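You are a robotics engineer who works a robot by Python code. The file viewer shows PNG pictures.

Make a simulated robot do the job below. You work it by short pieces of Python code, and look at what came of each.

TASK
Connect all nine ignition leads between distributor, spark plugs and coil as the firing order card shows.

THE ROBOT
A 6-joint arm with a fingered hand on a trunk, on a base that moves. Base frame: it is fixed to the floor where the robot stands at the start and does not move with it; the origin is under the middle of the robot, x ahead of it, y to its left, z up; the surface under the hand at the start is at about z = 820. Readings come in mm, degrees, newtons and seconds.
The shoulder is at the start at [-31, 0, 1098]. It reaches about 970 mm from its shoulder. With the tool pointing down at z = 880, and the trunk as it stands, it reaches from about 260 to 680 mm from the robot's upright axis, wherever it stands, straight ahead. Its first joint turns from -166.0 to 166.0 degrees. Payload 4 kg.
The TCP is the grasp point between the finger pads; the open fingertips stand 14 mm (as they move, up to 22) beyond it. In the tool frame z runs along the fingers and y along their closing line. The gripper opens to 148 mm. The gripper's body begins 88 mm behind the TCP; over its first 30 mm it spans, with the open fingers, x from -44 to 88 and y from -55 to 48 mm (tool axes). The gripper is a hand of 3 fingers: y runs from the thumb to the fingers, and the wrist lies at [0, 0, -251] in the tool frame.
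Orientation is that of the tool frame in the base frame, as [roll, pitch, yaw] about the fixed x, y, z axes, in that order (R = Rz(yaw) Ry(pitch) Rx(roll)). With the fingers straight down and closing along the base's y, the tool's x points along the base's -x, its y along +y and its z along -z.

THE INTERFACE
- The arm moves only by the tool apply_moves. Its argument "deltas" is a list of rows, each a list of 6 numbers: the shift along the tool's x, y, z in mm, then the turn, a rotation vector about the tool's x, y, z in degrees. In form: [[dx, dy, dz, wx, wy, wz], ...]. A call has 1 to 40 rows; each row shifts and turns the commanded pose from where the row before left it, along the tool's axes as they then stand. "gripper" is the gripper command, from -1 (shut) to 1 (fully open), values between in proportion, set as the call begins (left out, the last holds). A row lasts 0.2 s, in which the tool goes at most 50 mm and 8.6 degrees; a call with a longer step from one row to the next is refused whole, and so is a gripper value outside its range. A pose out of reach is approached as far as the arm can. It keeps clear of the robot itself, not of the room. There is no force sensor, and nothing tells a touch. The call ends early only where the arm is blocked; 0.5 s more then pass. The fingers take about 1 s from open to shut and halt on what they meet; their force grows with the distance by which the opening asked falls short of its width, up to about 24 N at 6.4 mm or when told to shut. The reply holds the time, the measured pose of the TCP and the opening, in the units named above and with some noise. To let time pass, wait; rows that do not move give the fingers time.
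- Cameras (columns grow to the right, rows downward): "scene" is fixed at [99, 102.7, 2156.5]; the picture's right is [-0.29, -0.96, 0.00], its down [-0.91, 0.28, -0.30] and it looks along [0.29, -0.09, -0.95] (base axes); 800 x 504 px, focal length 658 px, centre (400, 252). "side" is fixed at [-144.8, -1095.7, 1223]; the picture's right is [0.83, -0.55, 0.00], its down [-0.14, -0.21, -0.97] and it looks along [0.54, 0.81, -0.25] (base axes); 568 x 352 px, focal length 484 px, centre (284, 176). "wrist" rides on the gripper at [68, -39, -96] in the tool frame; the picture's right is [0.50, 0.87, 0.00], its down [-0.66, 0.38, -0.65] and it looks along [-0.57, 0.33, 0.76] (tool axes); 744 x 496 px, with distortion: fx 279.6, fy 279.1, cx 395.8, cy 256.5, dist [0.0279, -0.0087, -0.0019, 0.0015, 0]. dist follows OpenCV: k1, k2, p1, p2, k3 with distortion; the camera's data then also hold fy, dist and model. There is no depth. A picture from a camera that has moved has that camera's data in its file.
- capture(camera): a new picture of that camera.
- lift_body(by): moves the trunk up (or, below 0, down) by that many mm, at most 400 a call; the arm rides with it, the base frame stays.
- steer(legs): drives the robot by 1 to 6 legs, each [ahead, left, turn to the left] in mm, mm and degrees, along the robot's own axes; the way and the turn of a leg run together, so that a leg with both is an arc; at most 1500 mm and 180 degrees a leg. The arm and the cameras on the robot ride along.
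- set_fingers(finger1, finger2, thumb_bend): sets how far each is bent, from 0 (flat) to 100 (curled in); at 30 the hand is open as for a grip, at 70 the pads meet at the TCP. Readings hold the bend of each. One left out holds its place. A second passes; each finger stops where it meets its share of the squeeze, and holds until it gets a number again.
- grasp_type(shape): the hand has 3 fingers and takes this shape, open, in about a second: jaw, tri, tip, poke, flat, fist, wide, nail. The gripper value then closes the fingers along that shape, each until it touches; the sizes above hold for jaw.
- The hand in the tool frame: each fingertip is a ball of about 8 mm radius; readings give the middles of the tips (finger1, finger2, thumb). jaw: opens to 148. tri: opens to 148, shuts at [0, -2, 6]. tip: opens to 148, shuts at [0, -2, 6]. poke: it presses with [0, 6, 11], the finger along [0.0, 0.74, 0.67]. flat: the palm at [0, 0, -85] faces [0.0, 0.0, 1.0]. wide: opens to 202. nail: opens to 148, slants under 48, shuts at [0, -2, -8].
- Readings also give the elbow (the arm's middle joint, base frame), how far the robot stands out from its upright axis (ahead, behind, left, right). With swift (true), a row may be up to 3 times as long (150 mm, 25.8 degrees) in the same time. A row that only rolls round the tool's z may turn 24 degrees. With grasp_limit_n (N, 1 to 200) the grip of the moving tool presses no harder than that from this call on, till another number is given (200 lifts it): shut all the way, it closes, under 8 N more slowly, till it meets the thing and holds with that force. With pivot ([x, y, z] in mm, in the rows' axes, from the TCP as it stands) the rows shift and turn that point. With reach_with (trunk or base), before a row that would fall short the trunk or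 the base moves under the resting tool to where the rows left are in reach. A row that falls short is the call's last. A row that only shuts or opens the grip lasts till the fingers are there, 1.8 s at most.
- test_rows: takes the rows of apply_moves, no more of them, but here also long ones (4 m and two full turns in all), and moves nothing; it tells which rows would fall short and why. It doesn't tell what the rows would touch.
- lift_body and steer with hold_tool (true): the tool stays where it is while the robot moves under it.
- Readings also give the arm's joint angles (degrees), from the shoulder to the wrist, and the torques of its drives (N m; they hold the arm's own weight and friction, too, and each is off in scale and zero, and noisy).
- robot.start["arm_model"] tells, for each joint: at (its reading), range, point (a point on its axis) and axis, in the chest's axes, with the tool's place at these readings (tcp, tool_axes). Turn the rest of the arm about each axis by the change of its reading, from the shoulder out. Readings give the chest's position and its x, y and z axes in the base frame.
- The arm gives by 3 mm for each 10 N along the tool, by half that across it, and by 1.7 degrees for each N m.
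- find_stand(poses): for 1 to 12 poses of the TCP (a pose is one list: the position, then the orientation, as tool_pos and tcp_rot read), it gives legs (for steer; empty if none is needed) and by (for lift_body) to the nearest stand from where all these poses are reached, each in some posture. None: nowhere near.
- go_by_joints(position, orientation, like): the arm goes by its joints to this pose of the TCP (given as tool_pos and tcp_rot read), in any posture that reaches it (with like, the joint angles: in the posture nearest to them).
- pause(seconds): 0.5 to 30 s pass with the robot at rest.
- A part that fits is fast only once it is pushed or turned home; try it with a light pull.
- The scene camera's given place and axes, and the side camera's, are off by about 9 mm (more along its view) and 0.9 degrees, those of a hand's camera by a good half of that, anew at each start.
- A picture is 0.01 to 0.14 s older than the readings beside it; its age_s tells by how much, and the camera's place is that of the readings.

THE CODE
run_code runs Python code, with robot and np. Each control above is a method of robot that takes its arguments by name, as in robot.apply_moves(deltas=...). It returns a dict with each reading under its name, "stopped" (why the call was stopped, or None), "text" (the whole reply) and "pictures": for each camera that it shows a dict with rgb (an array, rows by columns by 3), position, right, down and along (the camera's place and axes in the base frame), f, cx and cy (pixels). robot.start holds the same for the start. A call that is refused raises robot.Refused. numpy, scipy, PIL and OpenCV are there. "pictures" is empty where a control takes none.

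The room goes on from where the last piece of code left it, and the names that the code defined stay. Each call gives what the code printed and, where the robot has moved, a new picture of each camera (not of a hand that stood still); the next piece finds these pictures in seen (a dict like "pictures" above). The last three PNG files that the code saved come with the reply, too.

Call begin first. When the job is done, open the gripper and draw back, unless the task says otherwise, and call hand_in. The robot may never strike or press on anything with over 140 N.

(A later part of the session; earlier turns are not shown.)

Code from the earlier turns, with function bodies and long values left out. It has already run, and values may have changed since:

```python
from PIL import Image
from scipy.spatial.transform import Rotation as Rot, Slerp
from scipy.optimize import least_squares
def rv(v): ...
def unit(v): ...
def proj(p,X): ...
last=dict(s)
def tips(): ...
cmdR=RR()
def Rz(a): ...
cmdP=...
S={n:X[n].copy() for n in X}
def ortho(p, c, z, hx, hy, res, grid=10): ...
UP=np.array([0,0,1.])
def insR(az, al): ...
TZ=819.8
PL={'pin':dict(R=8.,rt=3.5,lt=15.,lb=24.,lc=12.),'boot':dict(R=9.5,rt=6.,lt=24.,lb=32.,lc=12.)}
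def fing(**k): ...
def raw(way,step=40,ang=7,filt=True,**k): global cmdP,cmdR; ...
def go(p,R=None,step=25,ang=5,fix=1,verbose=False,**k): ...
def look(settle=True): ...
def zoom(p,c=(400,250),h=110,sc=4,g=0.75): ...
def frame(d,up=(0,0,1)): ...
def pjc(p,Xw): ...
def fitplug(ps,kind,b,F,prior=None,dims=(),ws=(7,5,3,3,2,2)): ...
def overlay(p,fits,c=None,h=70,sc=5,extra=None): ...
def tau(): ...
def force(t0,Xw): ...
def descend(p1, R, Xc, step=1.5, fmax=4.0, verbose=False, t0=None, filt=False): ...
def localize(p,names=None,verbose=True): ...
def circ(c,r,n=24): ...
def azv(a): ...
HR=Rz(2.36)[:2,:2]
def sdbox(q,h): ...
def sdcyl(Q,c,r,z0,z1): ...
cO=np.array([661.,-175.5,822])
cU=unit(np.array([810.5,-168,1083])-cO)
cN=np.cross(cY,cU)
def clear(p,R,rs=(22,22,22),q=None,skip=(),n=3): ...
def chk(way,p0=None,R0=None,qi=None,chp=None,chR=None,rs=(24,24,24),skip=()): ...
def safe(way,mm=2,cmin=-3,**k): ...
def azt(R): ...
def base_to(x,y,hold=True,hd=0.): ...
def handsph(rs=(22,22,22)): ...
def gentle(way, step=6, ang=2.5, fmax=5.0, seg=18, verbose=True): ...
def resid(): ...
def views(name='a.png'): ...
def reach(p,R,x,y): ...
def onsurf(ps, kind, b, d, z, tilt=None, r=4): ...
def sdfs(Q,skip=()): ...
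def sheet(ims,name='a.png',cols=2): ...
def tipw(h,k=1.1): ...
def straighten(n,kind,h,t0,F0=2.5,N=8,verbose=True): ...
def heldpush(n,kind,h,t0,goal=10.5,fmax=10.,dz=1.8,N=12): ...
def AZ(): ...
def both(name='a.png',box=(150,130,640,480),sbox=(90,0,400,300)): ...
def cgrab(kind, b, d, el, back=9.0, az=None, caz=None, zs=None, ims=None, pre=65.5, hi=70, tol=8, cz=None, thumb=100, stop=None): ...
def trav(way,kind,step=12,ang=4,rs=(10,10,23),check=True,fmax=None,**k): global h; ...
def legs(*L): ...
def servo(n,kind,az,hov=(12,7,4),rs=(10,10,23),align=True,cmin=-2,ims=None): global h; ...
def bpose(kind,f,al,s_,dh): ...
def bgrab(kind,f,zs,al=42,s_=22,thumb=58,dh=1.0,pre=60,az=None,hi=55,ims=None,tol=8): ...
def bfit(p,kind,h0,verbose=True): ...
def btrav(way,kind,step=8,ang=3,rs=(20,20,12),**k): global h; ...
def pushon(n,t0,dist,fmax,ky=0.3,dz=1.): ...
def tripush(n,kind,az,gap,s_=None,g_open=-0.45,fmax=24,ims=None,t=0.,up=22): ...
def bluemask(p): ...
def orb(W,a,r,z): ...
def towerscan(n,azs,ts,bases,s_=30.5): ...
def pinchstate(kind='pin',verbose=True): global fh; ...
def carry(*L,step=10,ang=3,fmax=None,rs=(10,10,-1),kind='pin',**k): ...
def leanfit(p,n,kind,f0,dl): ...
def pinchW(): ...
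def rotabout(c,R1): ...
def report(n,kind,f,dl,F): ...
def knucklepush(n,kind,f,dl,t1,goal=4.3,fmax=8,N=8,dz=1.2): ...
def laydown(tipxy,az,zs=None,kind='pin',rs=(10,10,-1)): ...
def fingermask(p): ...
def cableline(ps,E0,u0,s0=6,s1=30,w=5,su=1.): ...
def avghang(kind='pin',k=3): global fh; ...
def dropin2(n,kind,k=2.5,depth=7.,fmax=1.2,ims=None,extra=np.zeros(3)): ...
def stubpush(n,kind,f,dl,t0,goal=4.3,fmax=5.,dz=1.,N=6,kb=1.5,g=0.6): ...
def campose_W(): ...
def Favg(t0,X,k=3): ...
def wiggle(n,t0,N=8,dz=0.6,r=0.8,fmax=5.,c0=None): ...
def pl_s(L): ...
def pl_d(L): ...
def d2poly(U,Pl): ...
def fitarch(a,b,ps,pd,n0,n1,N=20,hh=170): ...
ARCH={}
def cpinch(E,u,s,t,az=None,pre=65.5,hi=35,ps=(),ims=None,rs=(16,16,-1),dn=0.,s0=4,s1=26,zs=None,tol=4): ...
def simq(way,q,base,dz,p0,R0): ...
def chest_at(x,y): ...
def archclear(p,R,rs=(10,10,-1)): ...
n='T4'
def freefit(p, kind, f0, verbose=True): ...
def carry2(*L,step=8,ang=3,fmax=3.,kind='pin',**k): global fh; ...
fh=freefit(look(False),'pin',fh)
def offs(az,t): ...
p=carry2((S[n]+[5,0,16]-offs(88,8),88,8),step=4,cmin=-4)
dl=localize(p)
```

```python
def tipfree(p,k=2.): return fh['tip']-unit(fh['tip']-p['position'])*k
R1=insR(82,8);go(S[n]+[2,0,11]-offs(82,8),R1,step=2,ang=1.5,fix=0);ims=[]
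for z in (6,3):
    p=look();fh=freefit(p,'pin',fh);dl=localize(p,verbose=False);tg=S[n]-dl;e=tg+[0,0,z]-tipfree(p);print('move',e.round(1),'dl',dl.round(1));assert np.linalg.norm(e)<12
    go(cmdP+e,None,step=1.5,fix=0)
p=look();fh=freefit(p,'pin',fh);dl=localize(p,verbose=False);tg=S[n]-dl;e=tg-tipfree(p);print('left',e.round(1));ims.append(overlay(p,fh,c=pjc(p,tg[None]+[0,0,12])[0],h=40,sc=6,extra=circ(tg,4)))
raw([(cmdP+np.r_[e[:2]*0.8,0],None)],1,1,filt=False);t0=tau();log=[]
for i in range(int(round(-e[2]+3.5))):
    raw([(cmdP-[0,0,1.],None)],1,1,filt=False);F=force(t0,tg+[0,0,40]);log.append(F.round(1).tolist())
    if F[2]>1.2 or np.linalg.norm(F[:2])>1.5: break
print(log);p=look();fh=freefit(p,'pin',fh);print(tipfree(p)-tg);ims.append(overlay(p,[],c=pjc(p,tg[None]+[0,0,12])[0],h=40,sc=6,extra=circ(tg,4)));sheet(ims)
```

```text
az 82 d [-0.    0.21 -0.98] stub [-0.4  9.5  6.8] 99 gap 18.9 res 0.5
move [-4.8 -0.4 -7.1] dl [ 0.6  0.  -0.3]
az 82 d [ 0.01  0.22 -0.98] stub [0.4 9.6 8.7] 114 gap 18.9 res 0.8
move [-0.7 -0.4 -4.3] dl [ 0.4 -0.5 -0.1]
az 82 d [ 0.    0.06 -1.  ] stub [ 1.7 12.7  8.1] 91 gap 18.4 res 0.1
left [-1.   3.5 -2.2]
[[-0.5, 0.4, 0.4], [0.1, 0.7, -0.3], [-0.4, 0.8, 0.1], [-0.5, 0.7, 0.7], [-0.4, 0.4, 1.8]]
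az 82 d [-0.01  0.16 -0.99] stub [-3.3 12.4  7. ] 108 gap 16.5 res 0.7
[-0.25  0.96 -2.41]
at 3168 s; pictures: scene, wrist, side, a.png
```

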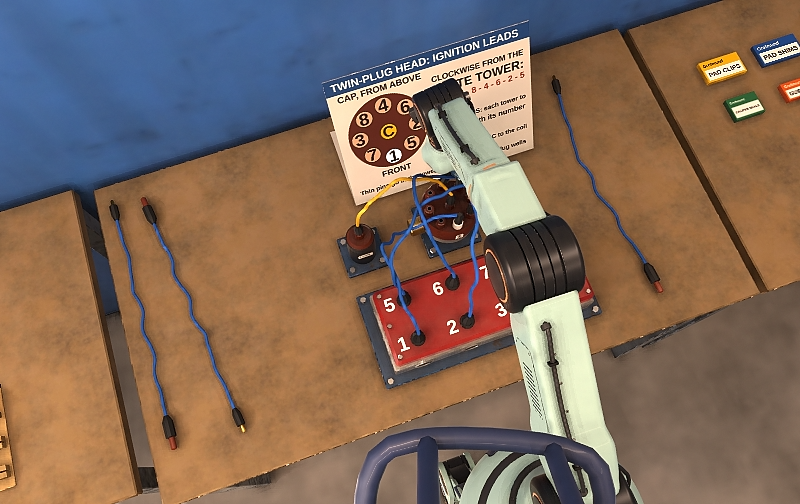

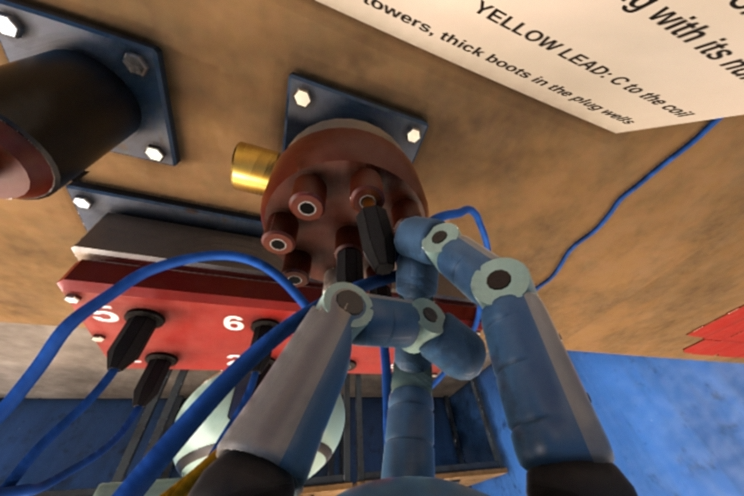

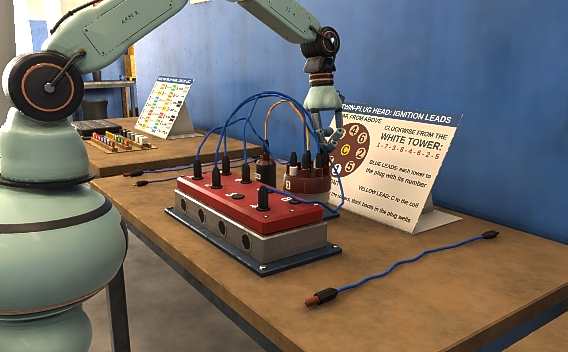

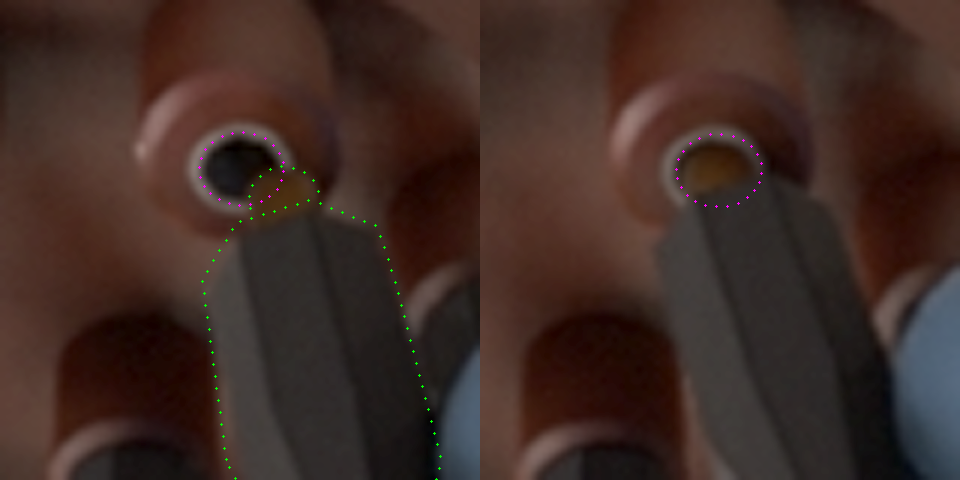

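```python
import inspect,time
p=look()
from PIL import Image
Image.fromarray(zoom(p,c=(400,250),h=120,sc=4)).save('a.png')
print(pinchW(),pinchW()-S['T4'],tips(),Favg(t0,S['T4']+[0,0,45],2))
```

```text
[ 594.19 -152.88  994.23] [ -1.66 -16.64  39.53] [[  5.1  -4.3   5.3]
 [ -1.9   5.4   2.5]
 [ -0.3  27.8 -38.7]] [ 0.22 -0.67 -0.8 ]
at 3172 s; pictures: scene, wrist, side, a.png
```

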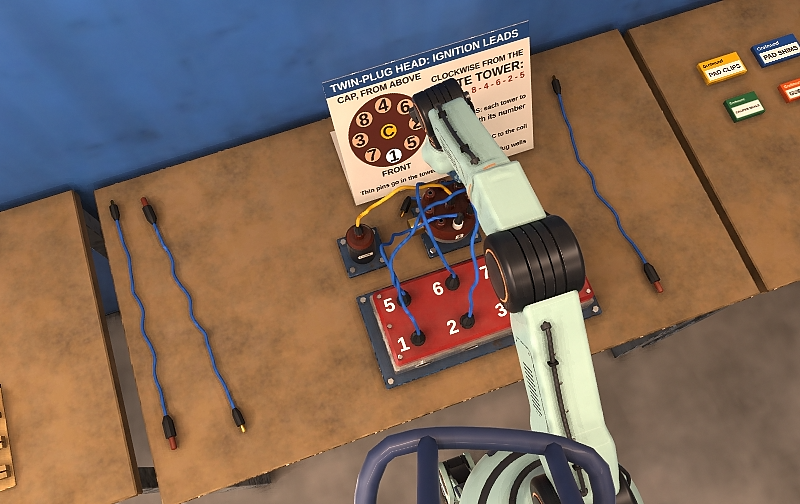

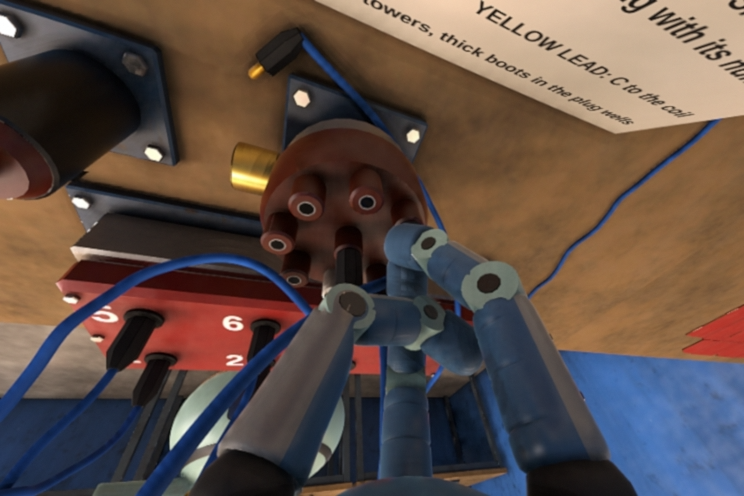

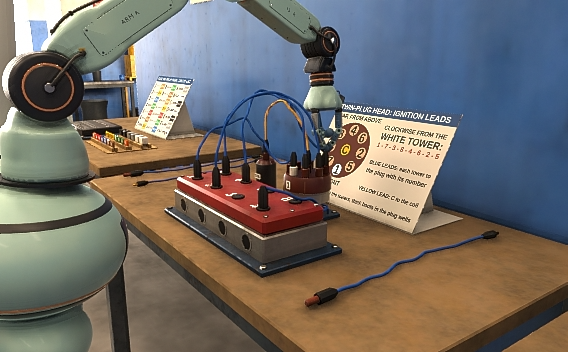

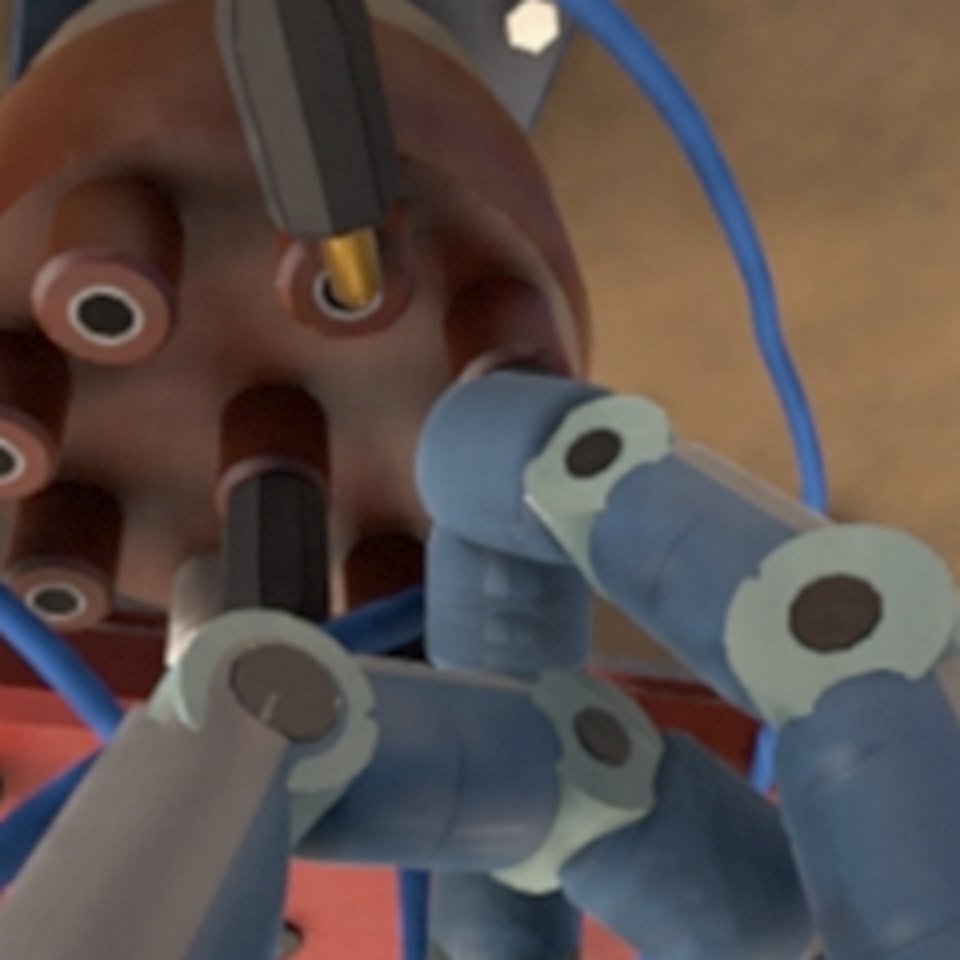

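```python
ok=gentle([(cmdP+azv(82)*15+[0,0,25],None)],step=4,seg=12,fmax=4)
p=look();print(cmdP,AZ())
Image.fromarray(zoom(p,c=(330,130),h=120,sc=4)).save('a.png')
```

```text
felt [1.0, 0.6, 0.1]
[ 594.9  -136.32 1022.97] 82.38737044978605
at 3175 s; pictures: scene, wrist, side, a.png
```

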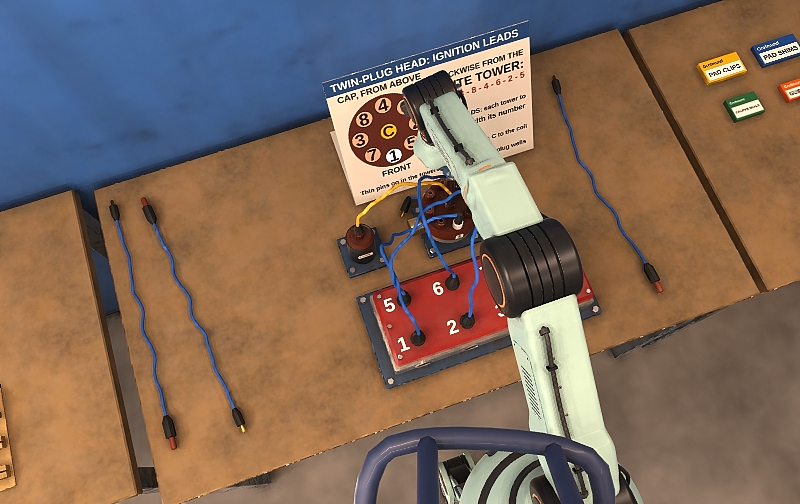

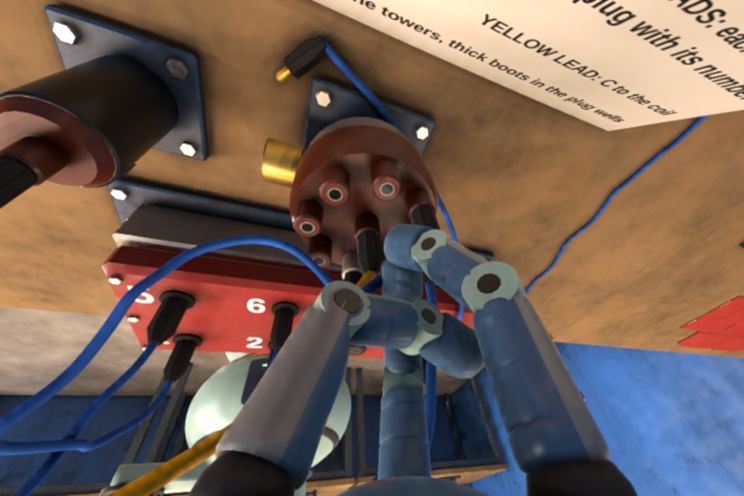

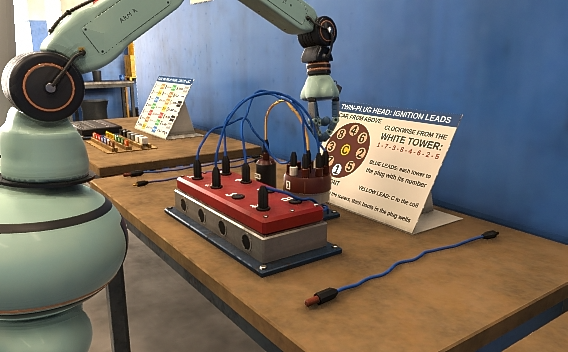

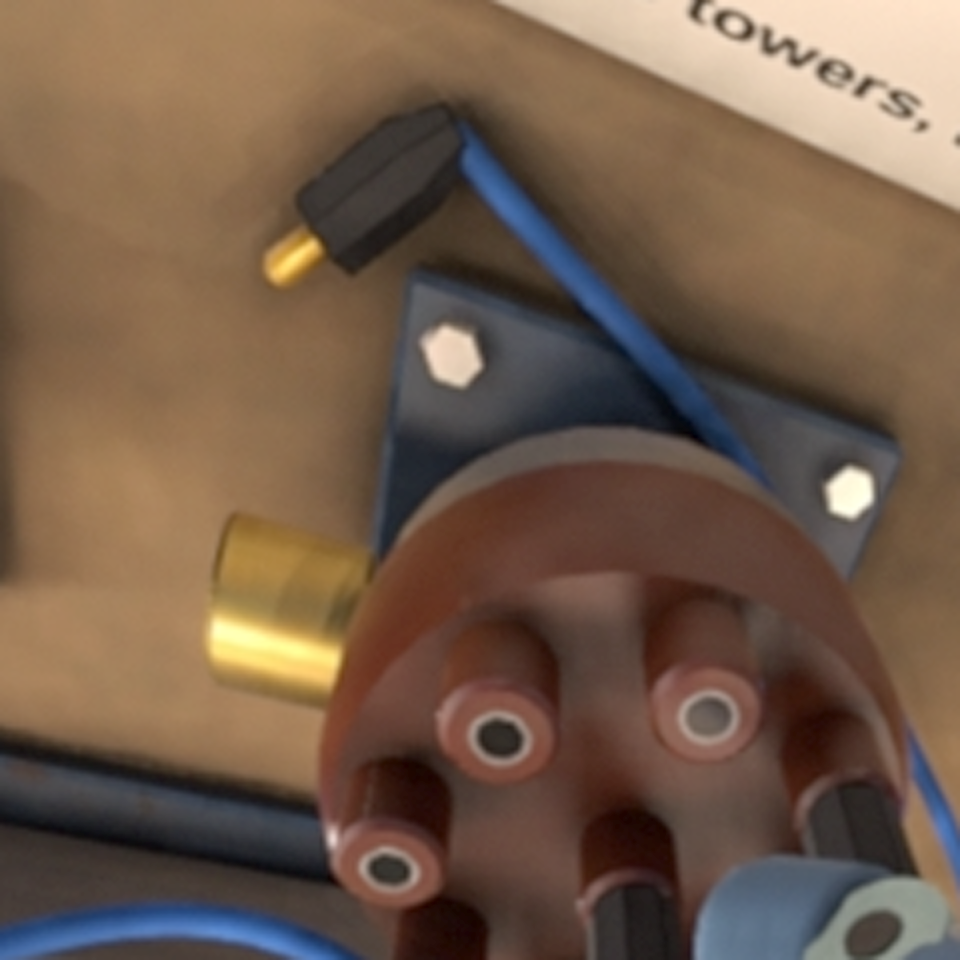

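```python
pA=p
way=legs((np.array([600.,-95,1035]),82,8))
print(chk(way,rs=(10,10,-1)),[archclear(*w) for w in way])
print(gentle(way,step=6,seg=15,fmax=3.5))
pB=look()
sheet([ortho(pA,(600,-100),TZ+6,70,110,0.25),ortho(pB,(600,-100),TZ+6,70,110,0.25)],'a.png',1)
```

```text
{'q': [-7.0, 44.0, 0.0, 67.0, -9.0, 68.0, 108.0], 'margin': 47.1, 'err': 0.0, 'jump': 1.9, 'clear': [(33.6, 'plug TC', 'finger'), (40.2, 'plug T6', 'finger'), (60.2, 'plug T2', 'finger')]} [[(-8, '6', 'f2'), (-3, 'Y', 'f2'), (51, '5', 'f2')]]
felt [0.7, 0.8, 0.5]
True
at 3179 s; pictures: scene, wrist, side, a.png
```

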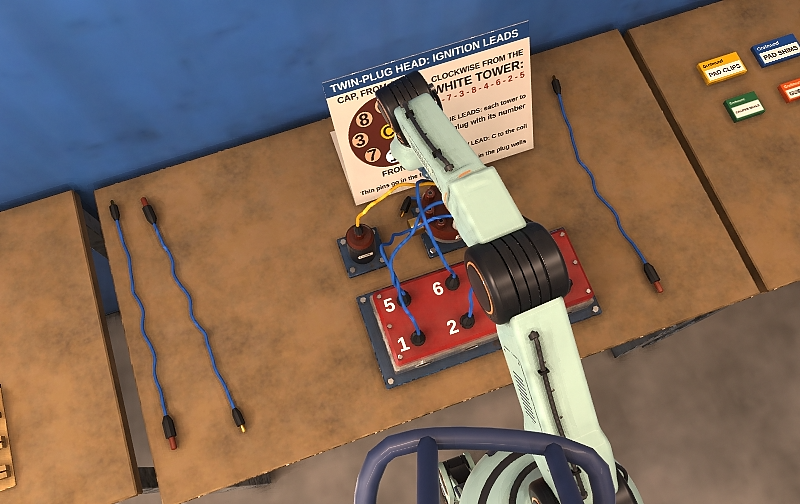

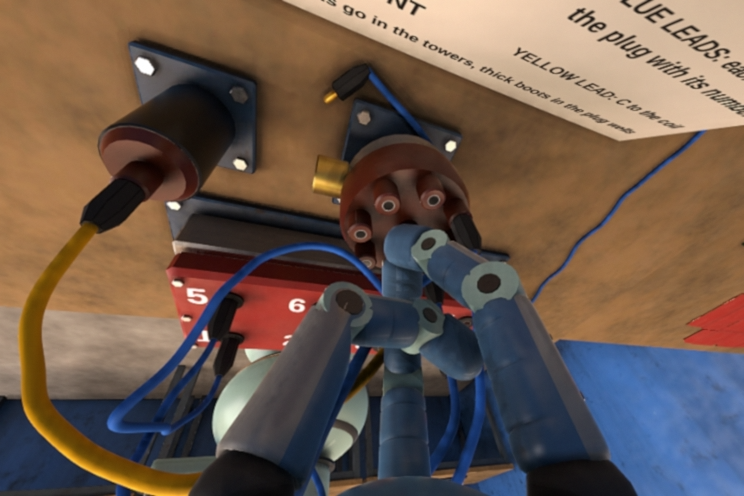

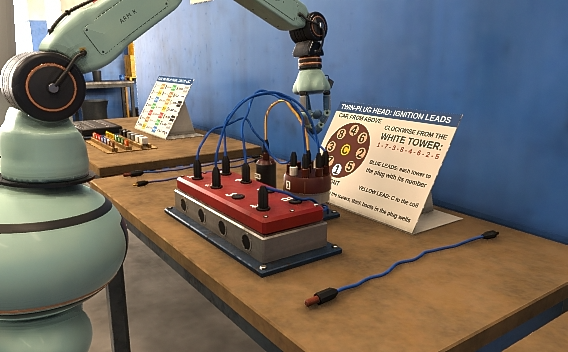

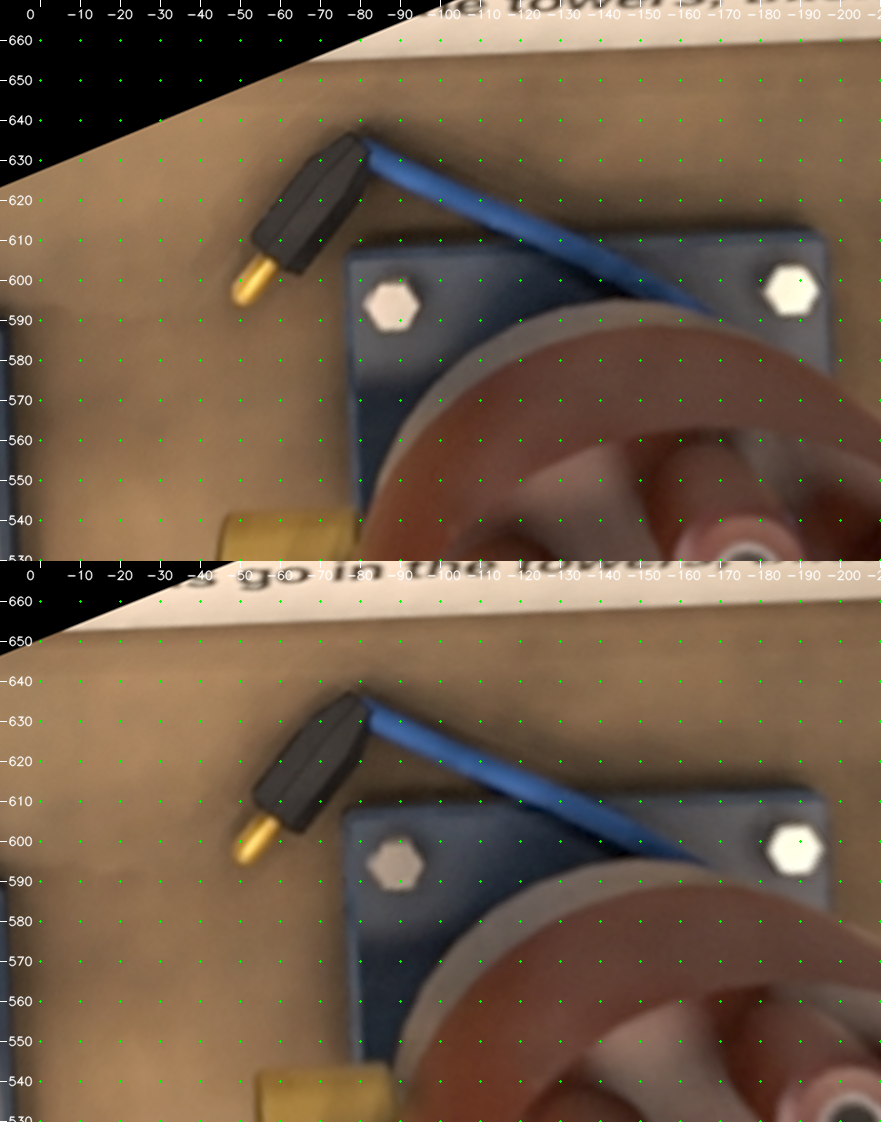

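```python
f=onsurf([pA,pB],'pin',[605,-58,TZ+7.6],azv(143),TZ,None,r=4)
E0=f['b']-34*f['d'];print(E0)
E,u=cableline([pA,pB],E0,unit(azv(248)+[0,0,0.15]),s0=6,s1=60,su=0.3)
print(cO,cU,cN)
bx,by,_=last['robot x, y, heading']
for az in (50,60,70,80,90,100):
    row=[]
    for t in (10,20,30,40,50,60):
        R=insR(az,t);c=E+u*10;c[2]=max(c[2],TZ+8.2);pp=c-R@np.array([0,4.2,6.])
        cl=clear(pp,R,(14,14,-1),None,('table',),2)
        row.append('t%d %s'%(t,' '.join('%.0f%s/%s'%(a,b,c_[:3]) for a,b,c_ in cl)))
    print(az,' | '.join(row))
sheet([overlay(p_,f,h=60,sc=4,extra=E+np.arange(0,80,5.)[:,None]*u) for p_ in (pA,pB)])
```

```text
fit [606.96 -58.61 825.73] [-0.78  0.62 -0.05] az 141.7 tilt -3.2 roll 1 174 208 0.29
[633.6  -79.65 827.6 ]
cable: E [633.09 -79.4  827.91] u [-0.39 -0.9   0.21] az to plug 66.2 rise 12.0 obs [18, 18] rms 0.11
[ 661.  -175.5  822. ] [0.5  0.02 0.87] [ 0.87  0.03 -0.5 ]
50 t10 -13card/cam -5cap/fin | t20 -18card/cam -4cap/fin | t30 -9card/fin -4cap/fin | t40 -24card/fin -4cap/fin | t50 -40card/pal -3cap/fin | t60 -34card/pal -3cap/fin
60 t10 -14card/cam -5cap/fin | t20 -20card/cam -5cap/fin | t30 -6card/cam -5cap/fin | t40 -13card/fin -4cap/fin | t50 -26card/fin -4cap/fin | t60 -37card/pal -4cap/fin
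70 t10 -18card/cam -8cap/fin | t20 -13card/cam -5cap/fin | t30 -15card/cam -5cap/fin | t40 -5cap/fin -1card/cam | t50 -12card/fin -5cap/fin | t60 -24card/fin -5cap/fin
80 t10 -25card/cam -15cap/fin | t20 -15card/cam -7cap/fin | t30 -15card/cam -5cap/fin | t40 -15card/cam -5cap/fin | t50 -5cap/fin -2card/cam | t60 -7card/fin -5cap/fin
90 t10 -20card/cam -20cap/fin | t20 -27card/cam -13cap/fin | t30 -18card/cam -5cap/fin | t40 -11card/cam -5cap/fin | t50 -20card/cam -5cap/fin | t60 -7card/cam -5cap/fin
100 t10 -23cap/fin -9card/cam | t20 -18cap/fin -14card/cam | t30 -20card/cam -12cap/fin | t40 -26card/cam -5cap/fin | t50 -15card/cam -4cap/fin | t60 -5card/cam -4cap/fin
at 3179 s; pictures: a.png
```

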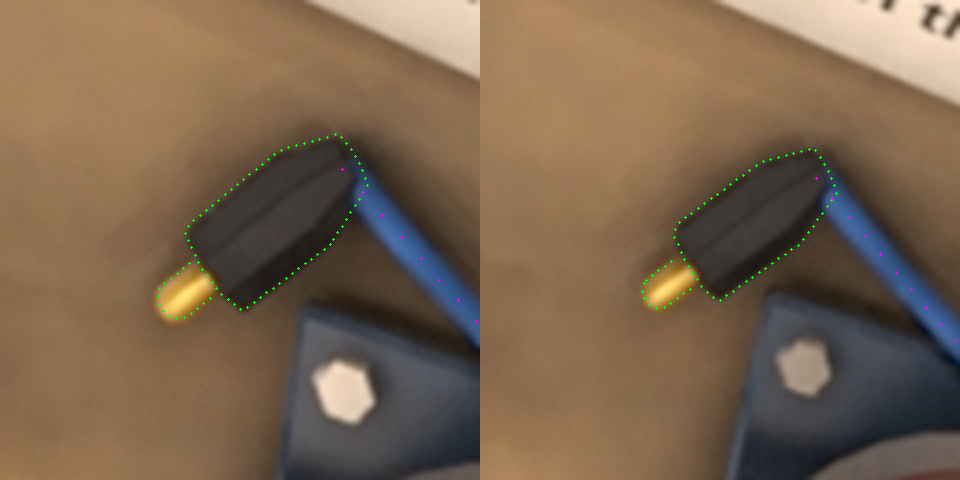

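```python
def plate_sd(Q):
    q=np.c_[(Q[:,:2]-[551.8,-138])@HR,Q[:,2]-824];return sdbox(q,np.array([58.5,59,5]))
def cl2(pp,R,rs=(13,13,-1)):
    H=handsph(rs);Q=pp+H[:,:3]@R.T;r=H[:,3];o=sdfs(Q);o['cap']=sdcyl(Q,S['TC'],62,820,935);o['plate']=plate_sd(Q)
    return {k:float((o[k]-r).min().round(1)) for k in ('card','cap','plate','table','can','coil','towers')}
print(HR)
out=[]
for az in range(55,100,5):
    for t in range(20,70,5):
        for ro in (-12,-8,-4,0,4,8,12):
            R=Rot.from_rotvec(u*np.radians(ro)).as_matrix()@insR(az,t);c=E+u*10;pp=c-R@np.array([0,4.2,6.])
            d_=cl2(pp,R);off=np.degrees(np.arcsin(R[:,0]@u));dz=np.degrees(np.arcsin(R[2,0]))
            if abs(off)<14: out.append((min(d_['card'],d_['cap']+4,d_['can']),az,t,ro,round(off),round(dz),d_))
out.sort(key=lambda x:-x[0])
for o in out[:12]: print(o)
print()
for o in [o for o in out if abs(o[5])<=8 and abs(o[4])<=8][:10]: print(o)
```

```text
[[ 1.   -0.04]
 [ 0.04  1.  ]]
(-0.7, 80, 55, 4, -13, 4, {'card': -0.7, 'cap': 10.5, 'plate': 0.6, 'table': -0.5, 'can': 16.6, 'coil': 32.7, 'towers': 64.5})
(-1.0, 65, 20, -12, 1, -12, {'card': -1.0, 'cap': 7.8, 'plate': 3.1, 'table': 0.7, 'can': 24.6, 'coil': 81.8, 'towers': 34.4})
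(-1.0, 70, 35, -4, -4, -4, {'card': -1.0, 'cap': 10.2, 'plate': 2.3, 'table': 2.7, 'can': 20.8, 'coil': 67.4, 'towers': 47.6})
(-1.1, 75, 45, 0, -9, 0, {'card': -1.1, 'cap': 10.5, 'plate': 1.8, 'table': 3.8, 'can': 18.3, 'coil': 49.6, 'towers': 55.9})
(-1.1, 75, 50, 4, -9, 4, {'card': -1.1, 'cap': 11.3, 'plate': 0.8, 'table': 3.2, 'can': 17.6, 'coil': 40.7, 'towers': 62.4})
(-1.2, 70, 40, 0, -4, 0, {'card': -1.2, 'cap': 11.0, 'plate': 1.9, 'table': 3.7, 'can': 19.2, 'coil': 57.3, 'towers': 54.0})
(-1.6, 65, 25, -8, 1, -8, {'card': -1.6, 'cap': 9.8, 'plate': 2.8, 'table': 1.6, 'can': 22.8, 'coil': 77.3, 'towers': 39.4})
(-1.9, 70, 45, 4, -4, 4, {'card': -1.9, 'cap': 11.9, 'plate': 1.0, 'table': 3.0, 'can': 18.4, 'coil': 48.2, 'towers': 60.5})
(-2.0, 75, 40, -4, -9, -4, {'card': -2.0, 'cap': 9.7, 'plate': 2.2, 'table': 2.9, 'can': 19.9, 'coil': 59.7, 'towers': 49.6})
(-2.1, 70, 30, -8, -4, -8, {'card': -2.1, 'cap': 9.4, 'plate': 2.6, 'table': 1.8, 'can': 22.8, 'coil': 71.4, 'towers': 41.9})
(-2.3, 65, 40, 4, 1, 4, {'card': -2.3, 'cap': 12.5, 'plate': 1.2, 'table': 2.9, 'can': 19.0, 'coil': 55.2, 'towers': 58.2})
(-2.3, 80, 60, 12, -13, 11, {'card': -2.3, 'cap': 10.5, 'plate': -1.2, 'table': -7.1, 'can': 18.0, 'coil': 20.8, 'towers': 72.8})

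(-1.0, 70, 35, -4, -4, -4, {'card': -1.0, 'cap': 10.2, 'plate': 2.3, 'table': 2.7, 'can': 20.8, 'coil': 67.4, 'towers': 47.6})
(-1.2, 70, 40, 0, -4, 0, {'card': -1.2, 'cap': 11.0, 'plate': 1.9, 'table': 3.7, 'can': 19.2, 'coil': 57.3, 'towers': 54.0})
(-1.6, 65, 25, -8, 1, -8, {'card': -1.6, 'cap': 9.8, 'plate': 2.8, 'table': 1.6, 'can': 22.8, 'coil': 77.3, 'towers': 39.4})
(-1.9, 70, 45, 4, -4, 4, {'card': -1.9, 'cap': 11.9, 'plate': 1.0, 'table': 3.0, 'can': 18.4, 'coil': 48.2, 'towers': 60.5})
(-2.1, 70, 30, -8, -4, -8, {'card': -2.1, 'cap': 9.4, 'plate': 2.6, 'table': 1.8, 'can': 22.8, 'coil': 71.4, 'towers': 41.9})
(-2.3, 65, 40, 4, 1, 4, {'card': -2.3, 'cap': 12.5, 'plate': 1.2, 'table': 2.9, 'can': 19.0, 'coil': 55.2, 'towers': 58.2})
(-2.5, 65, 30, -4, 1, -4, {'card': -2.5, 'cap': 10.6, 'plate': 2.5, 'table': 2.6, 'can': 21.1, 'coil': 73.2, 'towers': 45.3})
(-2.8, 65, 35, 0, 1, 0, {'card': -2.8, 'cap': 11.6, 'plate': 2.0, 'table': 3.5, 'can': 19.8, 'coil': 64.3, 'towers': 51.6})
(-3.9, 60, 25, -8, 6, -8, {'card': -3.9, 'cap': 11.9, 'plate': 3.1, 'table': 1.7, 'can': 24.7, 'coil': 79.7, 'towers': 42.3})
(-4.0, 70, 35, -8, -4, -8, {'card': -4.0, 'cap': 11.0, 'plate': 2.7, 'table': 1.9, 'can': 24.3, 'coil': 69.3, 'towers': 46.4})
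at 3179 s; pictures: none, as the robot has not moved
```

```python
way=legs((np.array([655.,-100,1045]),82,5),(np.array([655.,-230,1045]),75,0),(np.array([590.,-280,1030]),60,0))
print(safe(way,rs=(10,10,-1)),[archclear(*w)[0] for w in way])
print(gentle(way,step=8,seg=25,fmax=3.5))
pA=look()
way=legs((np.array([520.,-290,1030]),40,0))
print(safe(way,rs=(10,10,-1)),[archclear(*w)[0] for w in way])
print(gentle(way,step=8,seg=25,fmax=3.5))
pB=look()
Image.fromarray(pA['rgb']).save('b.png');a,b=views()
```

```text
{'q': [13.0, 44.0, 0.0, 67.0, 1.0, 65.0, 106.0], 'margin': 36.1, 'err': 0.0, 'jump': 13.2, 'clear': [(59.3, 'plug T6', 'finger'), (63.1, 'card', 'cam'), (66.4, 'plug TC', 'finger')]} [(35, '6', 'f2'), (90, '6', 'f2'), (92, '2', 'th')]
felt [0.7, 0.7, 0.6, 0.2, 0.6, 0.7, 0.6, 0.3, 0.8, 0.6, 0.6, 0.5, 0.5]
True
{'q': [16.0, 34.0, 0.0, 86.0, 1.0, 56.0, 122.0], 'margin': 49.5, 'err': 0.0, 'jump': 6.6, 'clear': [(89.9, 'plug T2', 'finger'), (101.9, 'plug T6', 'finger'), (103.4, 'plug T5', 'finger')]} [(87, '2', 'th')]
felt [0.5, 0.6, 0.5]
True
at 3197 s; pictures: scene, wrist, side, b.png, a.png
```

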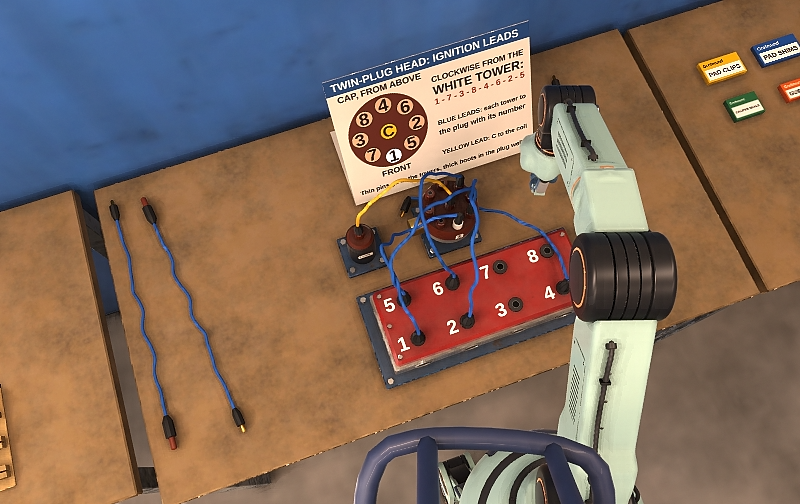

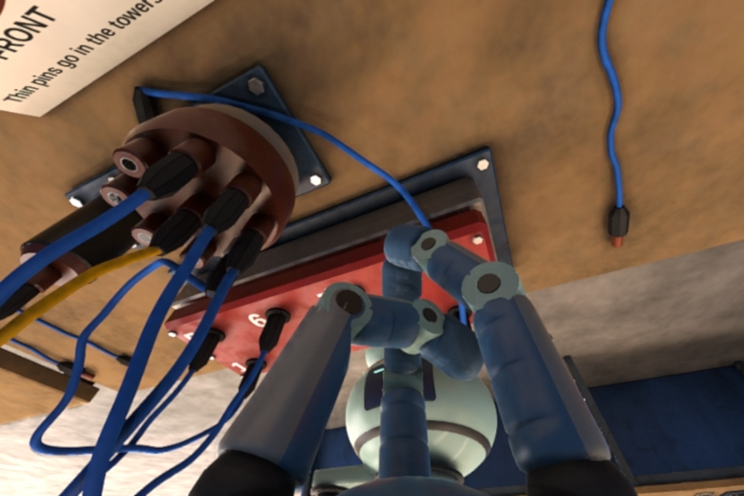

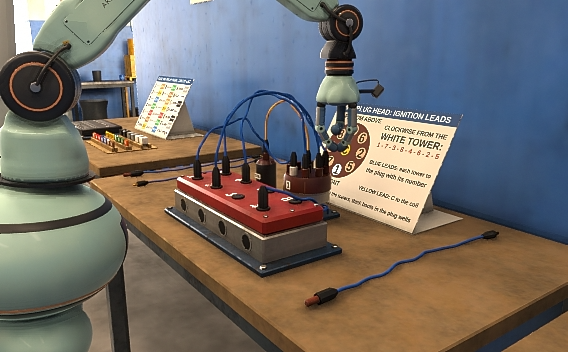

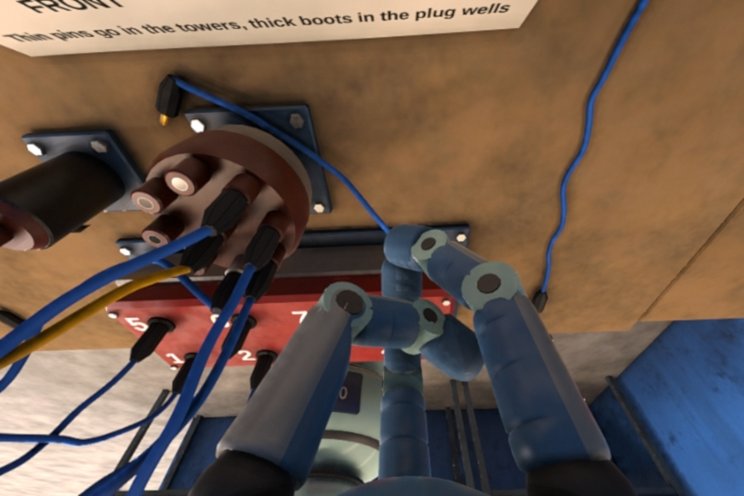

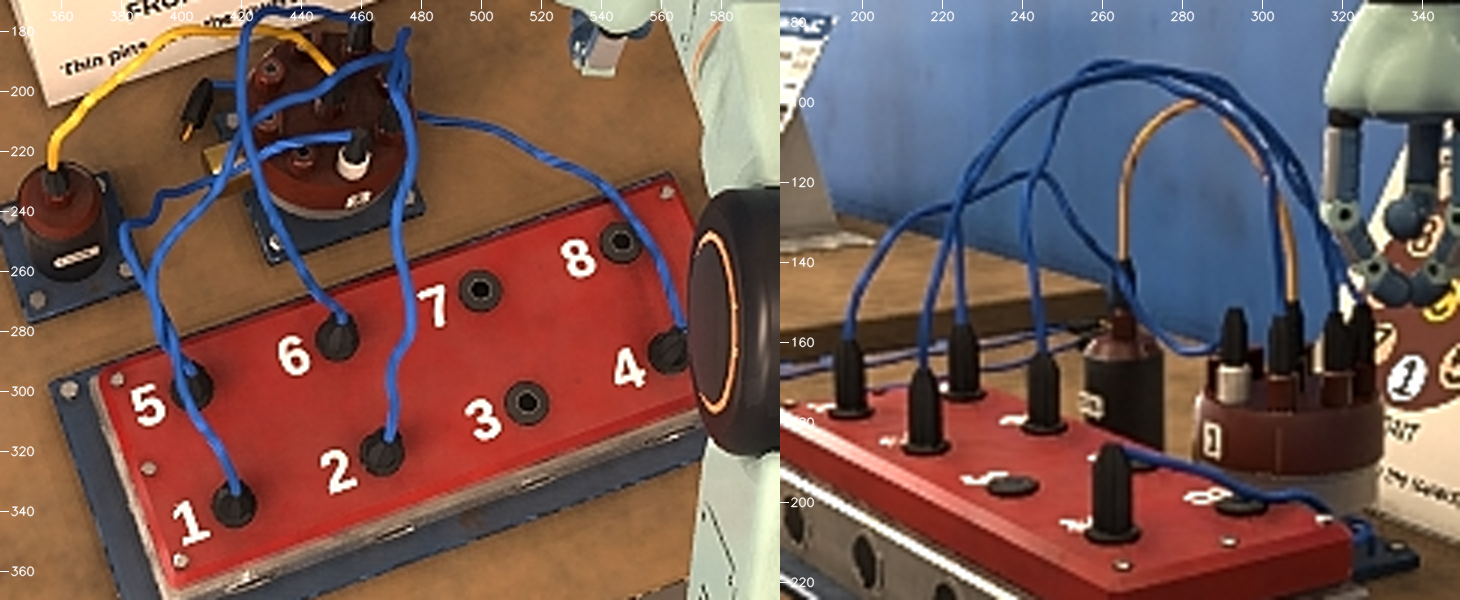

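```python
def fitcurve(obs,X0,sm=3.):
    # obs: list of (picture, pixel polyline); X0: rough 3D polyline
    def res(x):
        X=x.reshape(-1,3);l=np.linalg.norm(np.diff(X,axis=0),axis=1)
        return np.concatenate([d2poly(np.array(u,float),pjc(p,X) if 'tips' in p else proj(p,X))*w for p,u,w in obs]+[(l-l.mean())/2,(np.diff(X,2,axis=0)/sm).ravel(),(X[[0,-1]]-X0[[0,-1]]).ravel()/2])
    r=least_squares(res,X0.ravel(),loss='soft_l1');return r.x.reshape(-1,3)
uB=[(150,91),(200,98),(250,108),(290,120),(320,133),(350,151),(380,171),(400,189),(420,215)]
uA=[(185,85),(230,106),(270,125),(300,147),(325,165),(345,181),(365,205),(383,226)]
uS=np.array([(420,117),(480,123),(515,140),(550,159),(600,185),(635,220),(660,265),(682,325)])/3+[340,170]
uD=np.array([(1130,452),(1200,470),(1260,497),(1300,495),(1340,518),(1368,540)],float);uD=(uD-[780,0])/4+[180,75]
pts=np.array([S['w4']+[0,0,44],[400,-300,935],[450,-290,915],[520,-245,880],[590,-185,850],[633.1,-79.4,828]])
from scipy.interpolate import interp1d
s_=np.r_[0,np.cumsum(np.linalg.norm(np.diff(pts,axis=0),axis=1))];X0=interp1d(s_,pts,axis=0)(np.linspace(0,s_[-1],23))
X4=fitcurve([(pB,uB,1),(pA,uA,1),(a,uS,0.7),(b,uD,0.7)],X0)
print(X4.round(0),np.linalg.norm(np.diff(X4,axis=0),axis=1).sum())
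sheet([overlay(p_,[],c=(300,150),h=140,sc=2,extra=X4) for p_ in (pA,pB)])
```

```text
[[ 328. -297.  968.]
 [ 347. -301.  961.]
 [ 365. -304.  953.]
 [ 384. -306.  945.]
 [ 403. -307.  937.]
 [ 422. -305.  930.]
 [ 440. -301.  922.]
 [ 457. -295.  913.]
 [ 473. -288.  903.]
 [ 489. -281.  893.]
 [ 504. -270.  884.]
 [ 518. -258.  877.]
 [ 532. -245.  869.]
 [ 544. -232.  860.]
 [ 556. -217.  852.]
 [ 566. -202.  845.]
 [ 576. -185.  839.]
 [ 587. -169.  834.]
 [ 597. -152.  829.]
 [ 606. -134.  827.]
 [ 615. -116.  827.]
 [ 624.  -98.  827.]
 [ 633.  -80.  828.]] 445.83697949862267
at 3197 s; pictures: a.png
```

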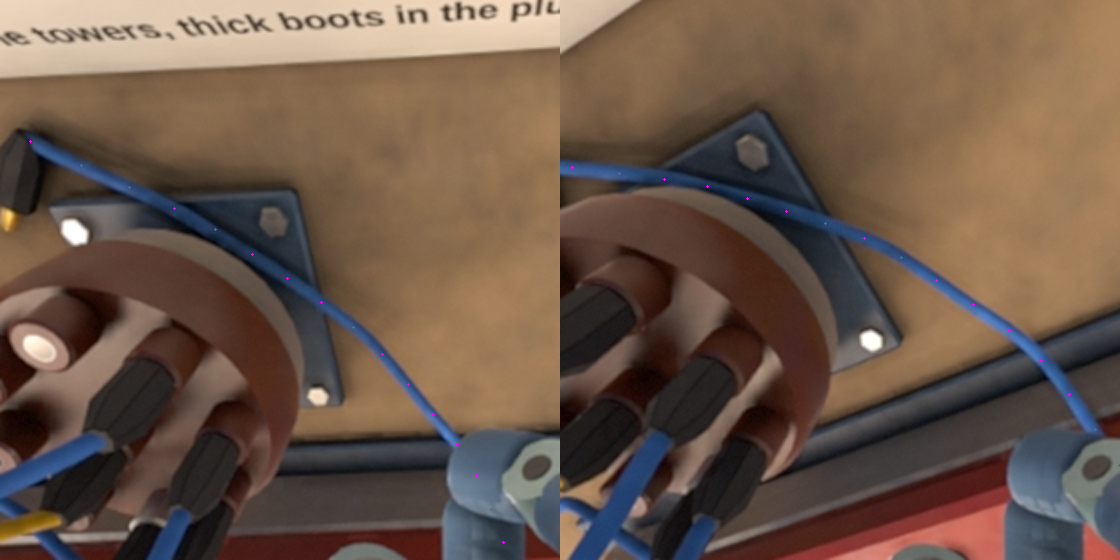

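```python
u0=unit(X4[11]-X4[13]);E,u=cableline([pA,pB],X4[13],u0,s0=0,s1=36,su=1)
ims=[]
E2,u2=cpinch(E,u,18,0,pre=64,hi=70,ps=[pA,pB],ims=ims,dn=1.2,s0=0,s1=30,rs=(19,19,-1),tol=5)
print(cmdP,AZ())
p=look();ims.append(zoom(p,(400,240),55,4));sheet(ims)
```

```text
cable: E [ 544.48 -232.13  859.84] u [-0.67 -0.62  0.4 ] az to plug 43.0 rise 23.7 obs [19, 19] rms 0.07
bend [64.0, 64.0, 100.0] tips [[16.9, 10.5, 6.0], [-15.7, 8.9, 5.9], [-0.1, 28.3, -41.1]]
{'q': [11.0, 49.0, 0.0, 87.0, 1.0, 40.0, 125.0], 'margin': 47.0, 'err': 0.0, 'jump': 2.7, 'clear': [(4.7, 'plug T2', 'finger'), (9.5, 'cap', 'finger'), (14.1, 'towers', 'finger')]}
cable: E [ 543.52 -232.18  858.16] u [-0.68 -0.62  0.4 ] az to plug 42.5 rise 23.6 obs [16, 16, 12] rms 0.13
down False [ 0.47 -0.95 -1.5 ] left 5.6
Traceback (most recent call last):
  File "code300", line 3, in <module>
    E2,u2=cpinch(E,u,18,0,pre=64,hi=70,ps=[pA,pB],ims=ims,dn=1.2,s0=0,s1=30,rs=(19,19,-1),tol=5)
          ~~~~~~^^^^^^^^^^^^^^^^^^^^^^^^^^^^^^^^^^^^^^^^^^^^^^^^^^^^^^^^^^^^^^^^^^^^^^^^^^^^^^^^
  File "code280", line 13, in cpinch
    if cmdP[2]-pp[2]>3.: raise RuntimeError('stopped high')
                         ^^^^^^^^^^^^^^^^^^^^^^^^^^^^^^^^^^
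RuntimeError: stopped high
at 3212 s; pictures: scene, wrist, side
```

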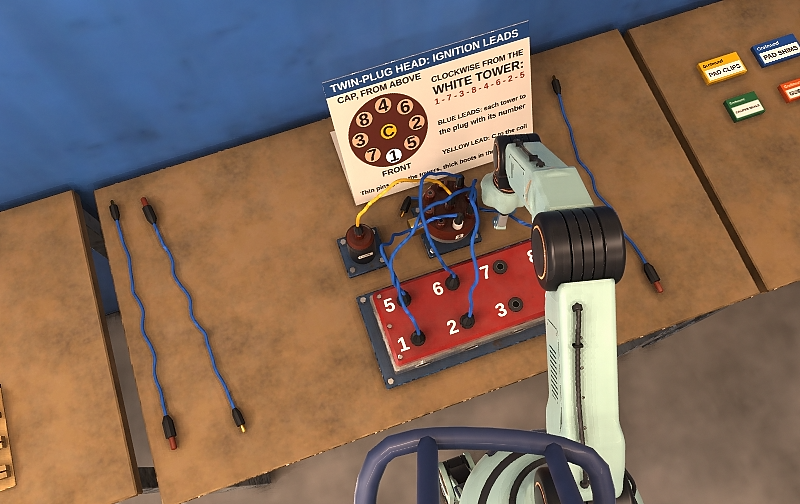

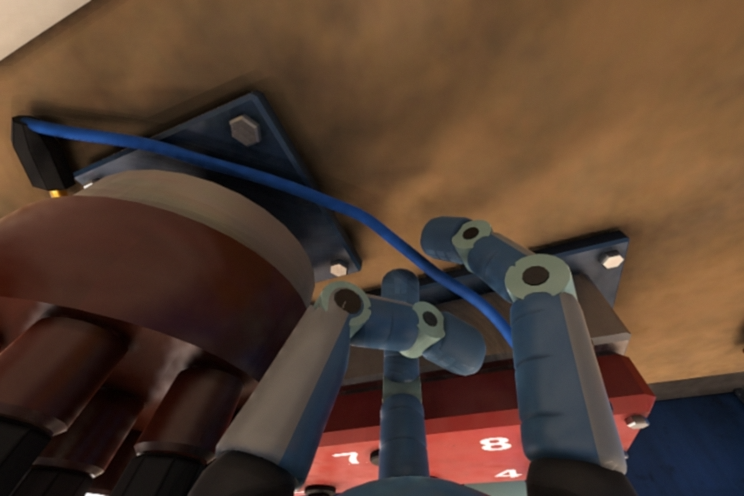

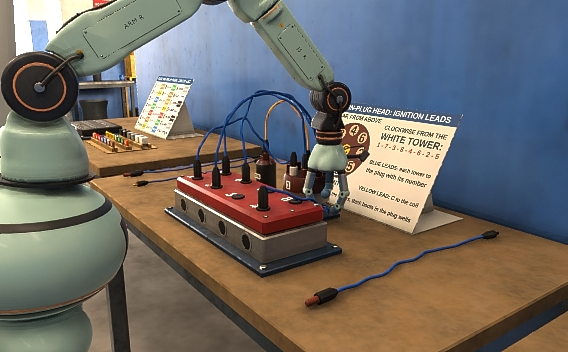

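```python
pp=cmdP-[0,0,5.6];t0=tau()
print(descend(pp,cmdR.copy(),pp,step=1.2,fmax=3,t0=t0))
fing(finger1=72,finger2=72);T=tips();print('gap %.1f'%np.linalg.norm(T[0]-T[1]),pinchW())
p=look();Image.fromarray(zoom(p,(400,240),80,4)).save('a.png')
way=legs((np.array([510.,-300,885]),45,0),(np.array([480.,-380,890]),45,0),(np.array([460.,-440,890]),35,0))
print(chk(way,rs=(10,10,-1)))
```

```text
(True, array([-0.29,  0.75,  0.57]))
bend [69.0, 70.0, 100.0] tips [[8.8, 4.3, 5.3], [-8.8, 3.1, 4.8], [-0.5, 29.3, -38.7]]
gap 17.6 [ 532.07 -242.55  867.46]
{'q': [32.0, 48.0, 0.0, 86.0, 3.0, 42.0, 110.0], 'margin': 50.1, 'err': 0.0, 'jump': 3.0, 'clear': [(-6.6, 'head', 'finger'), (24.6, 'plug T2', 'finger'), (28.5, 'cap', 'finger')]}
at 3216 s; pictures: scene, wrist, side, a.png
```

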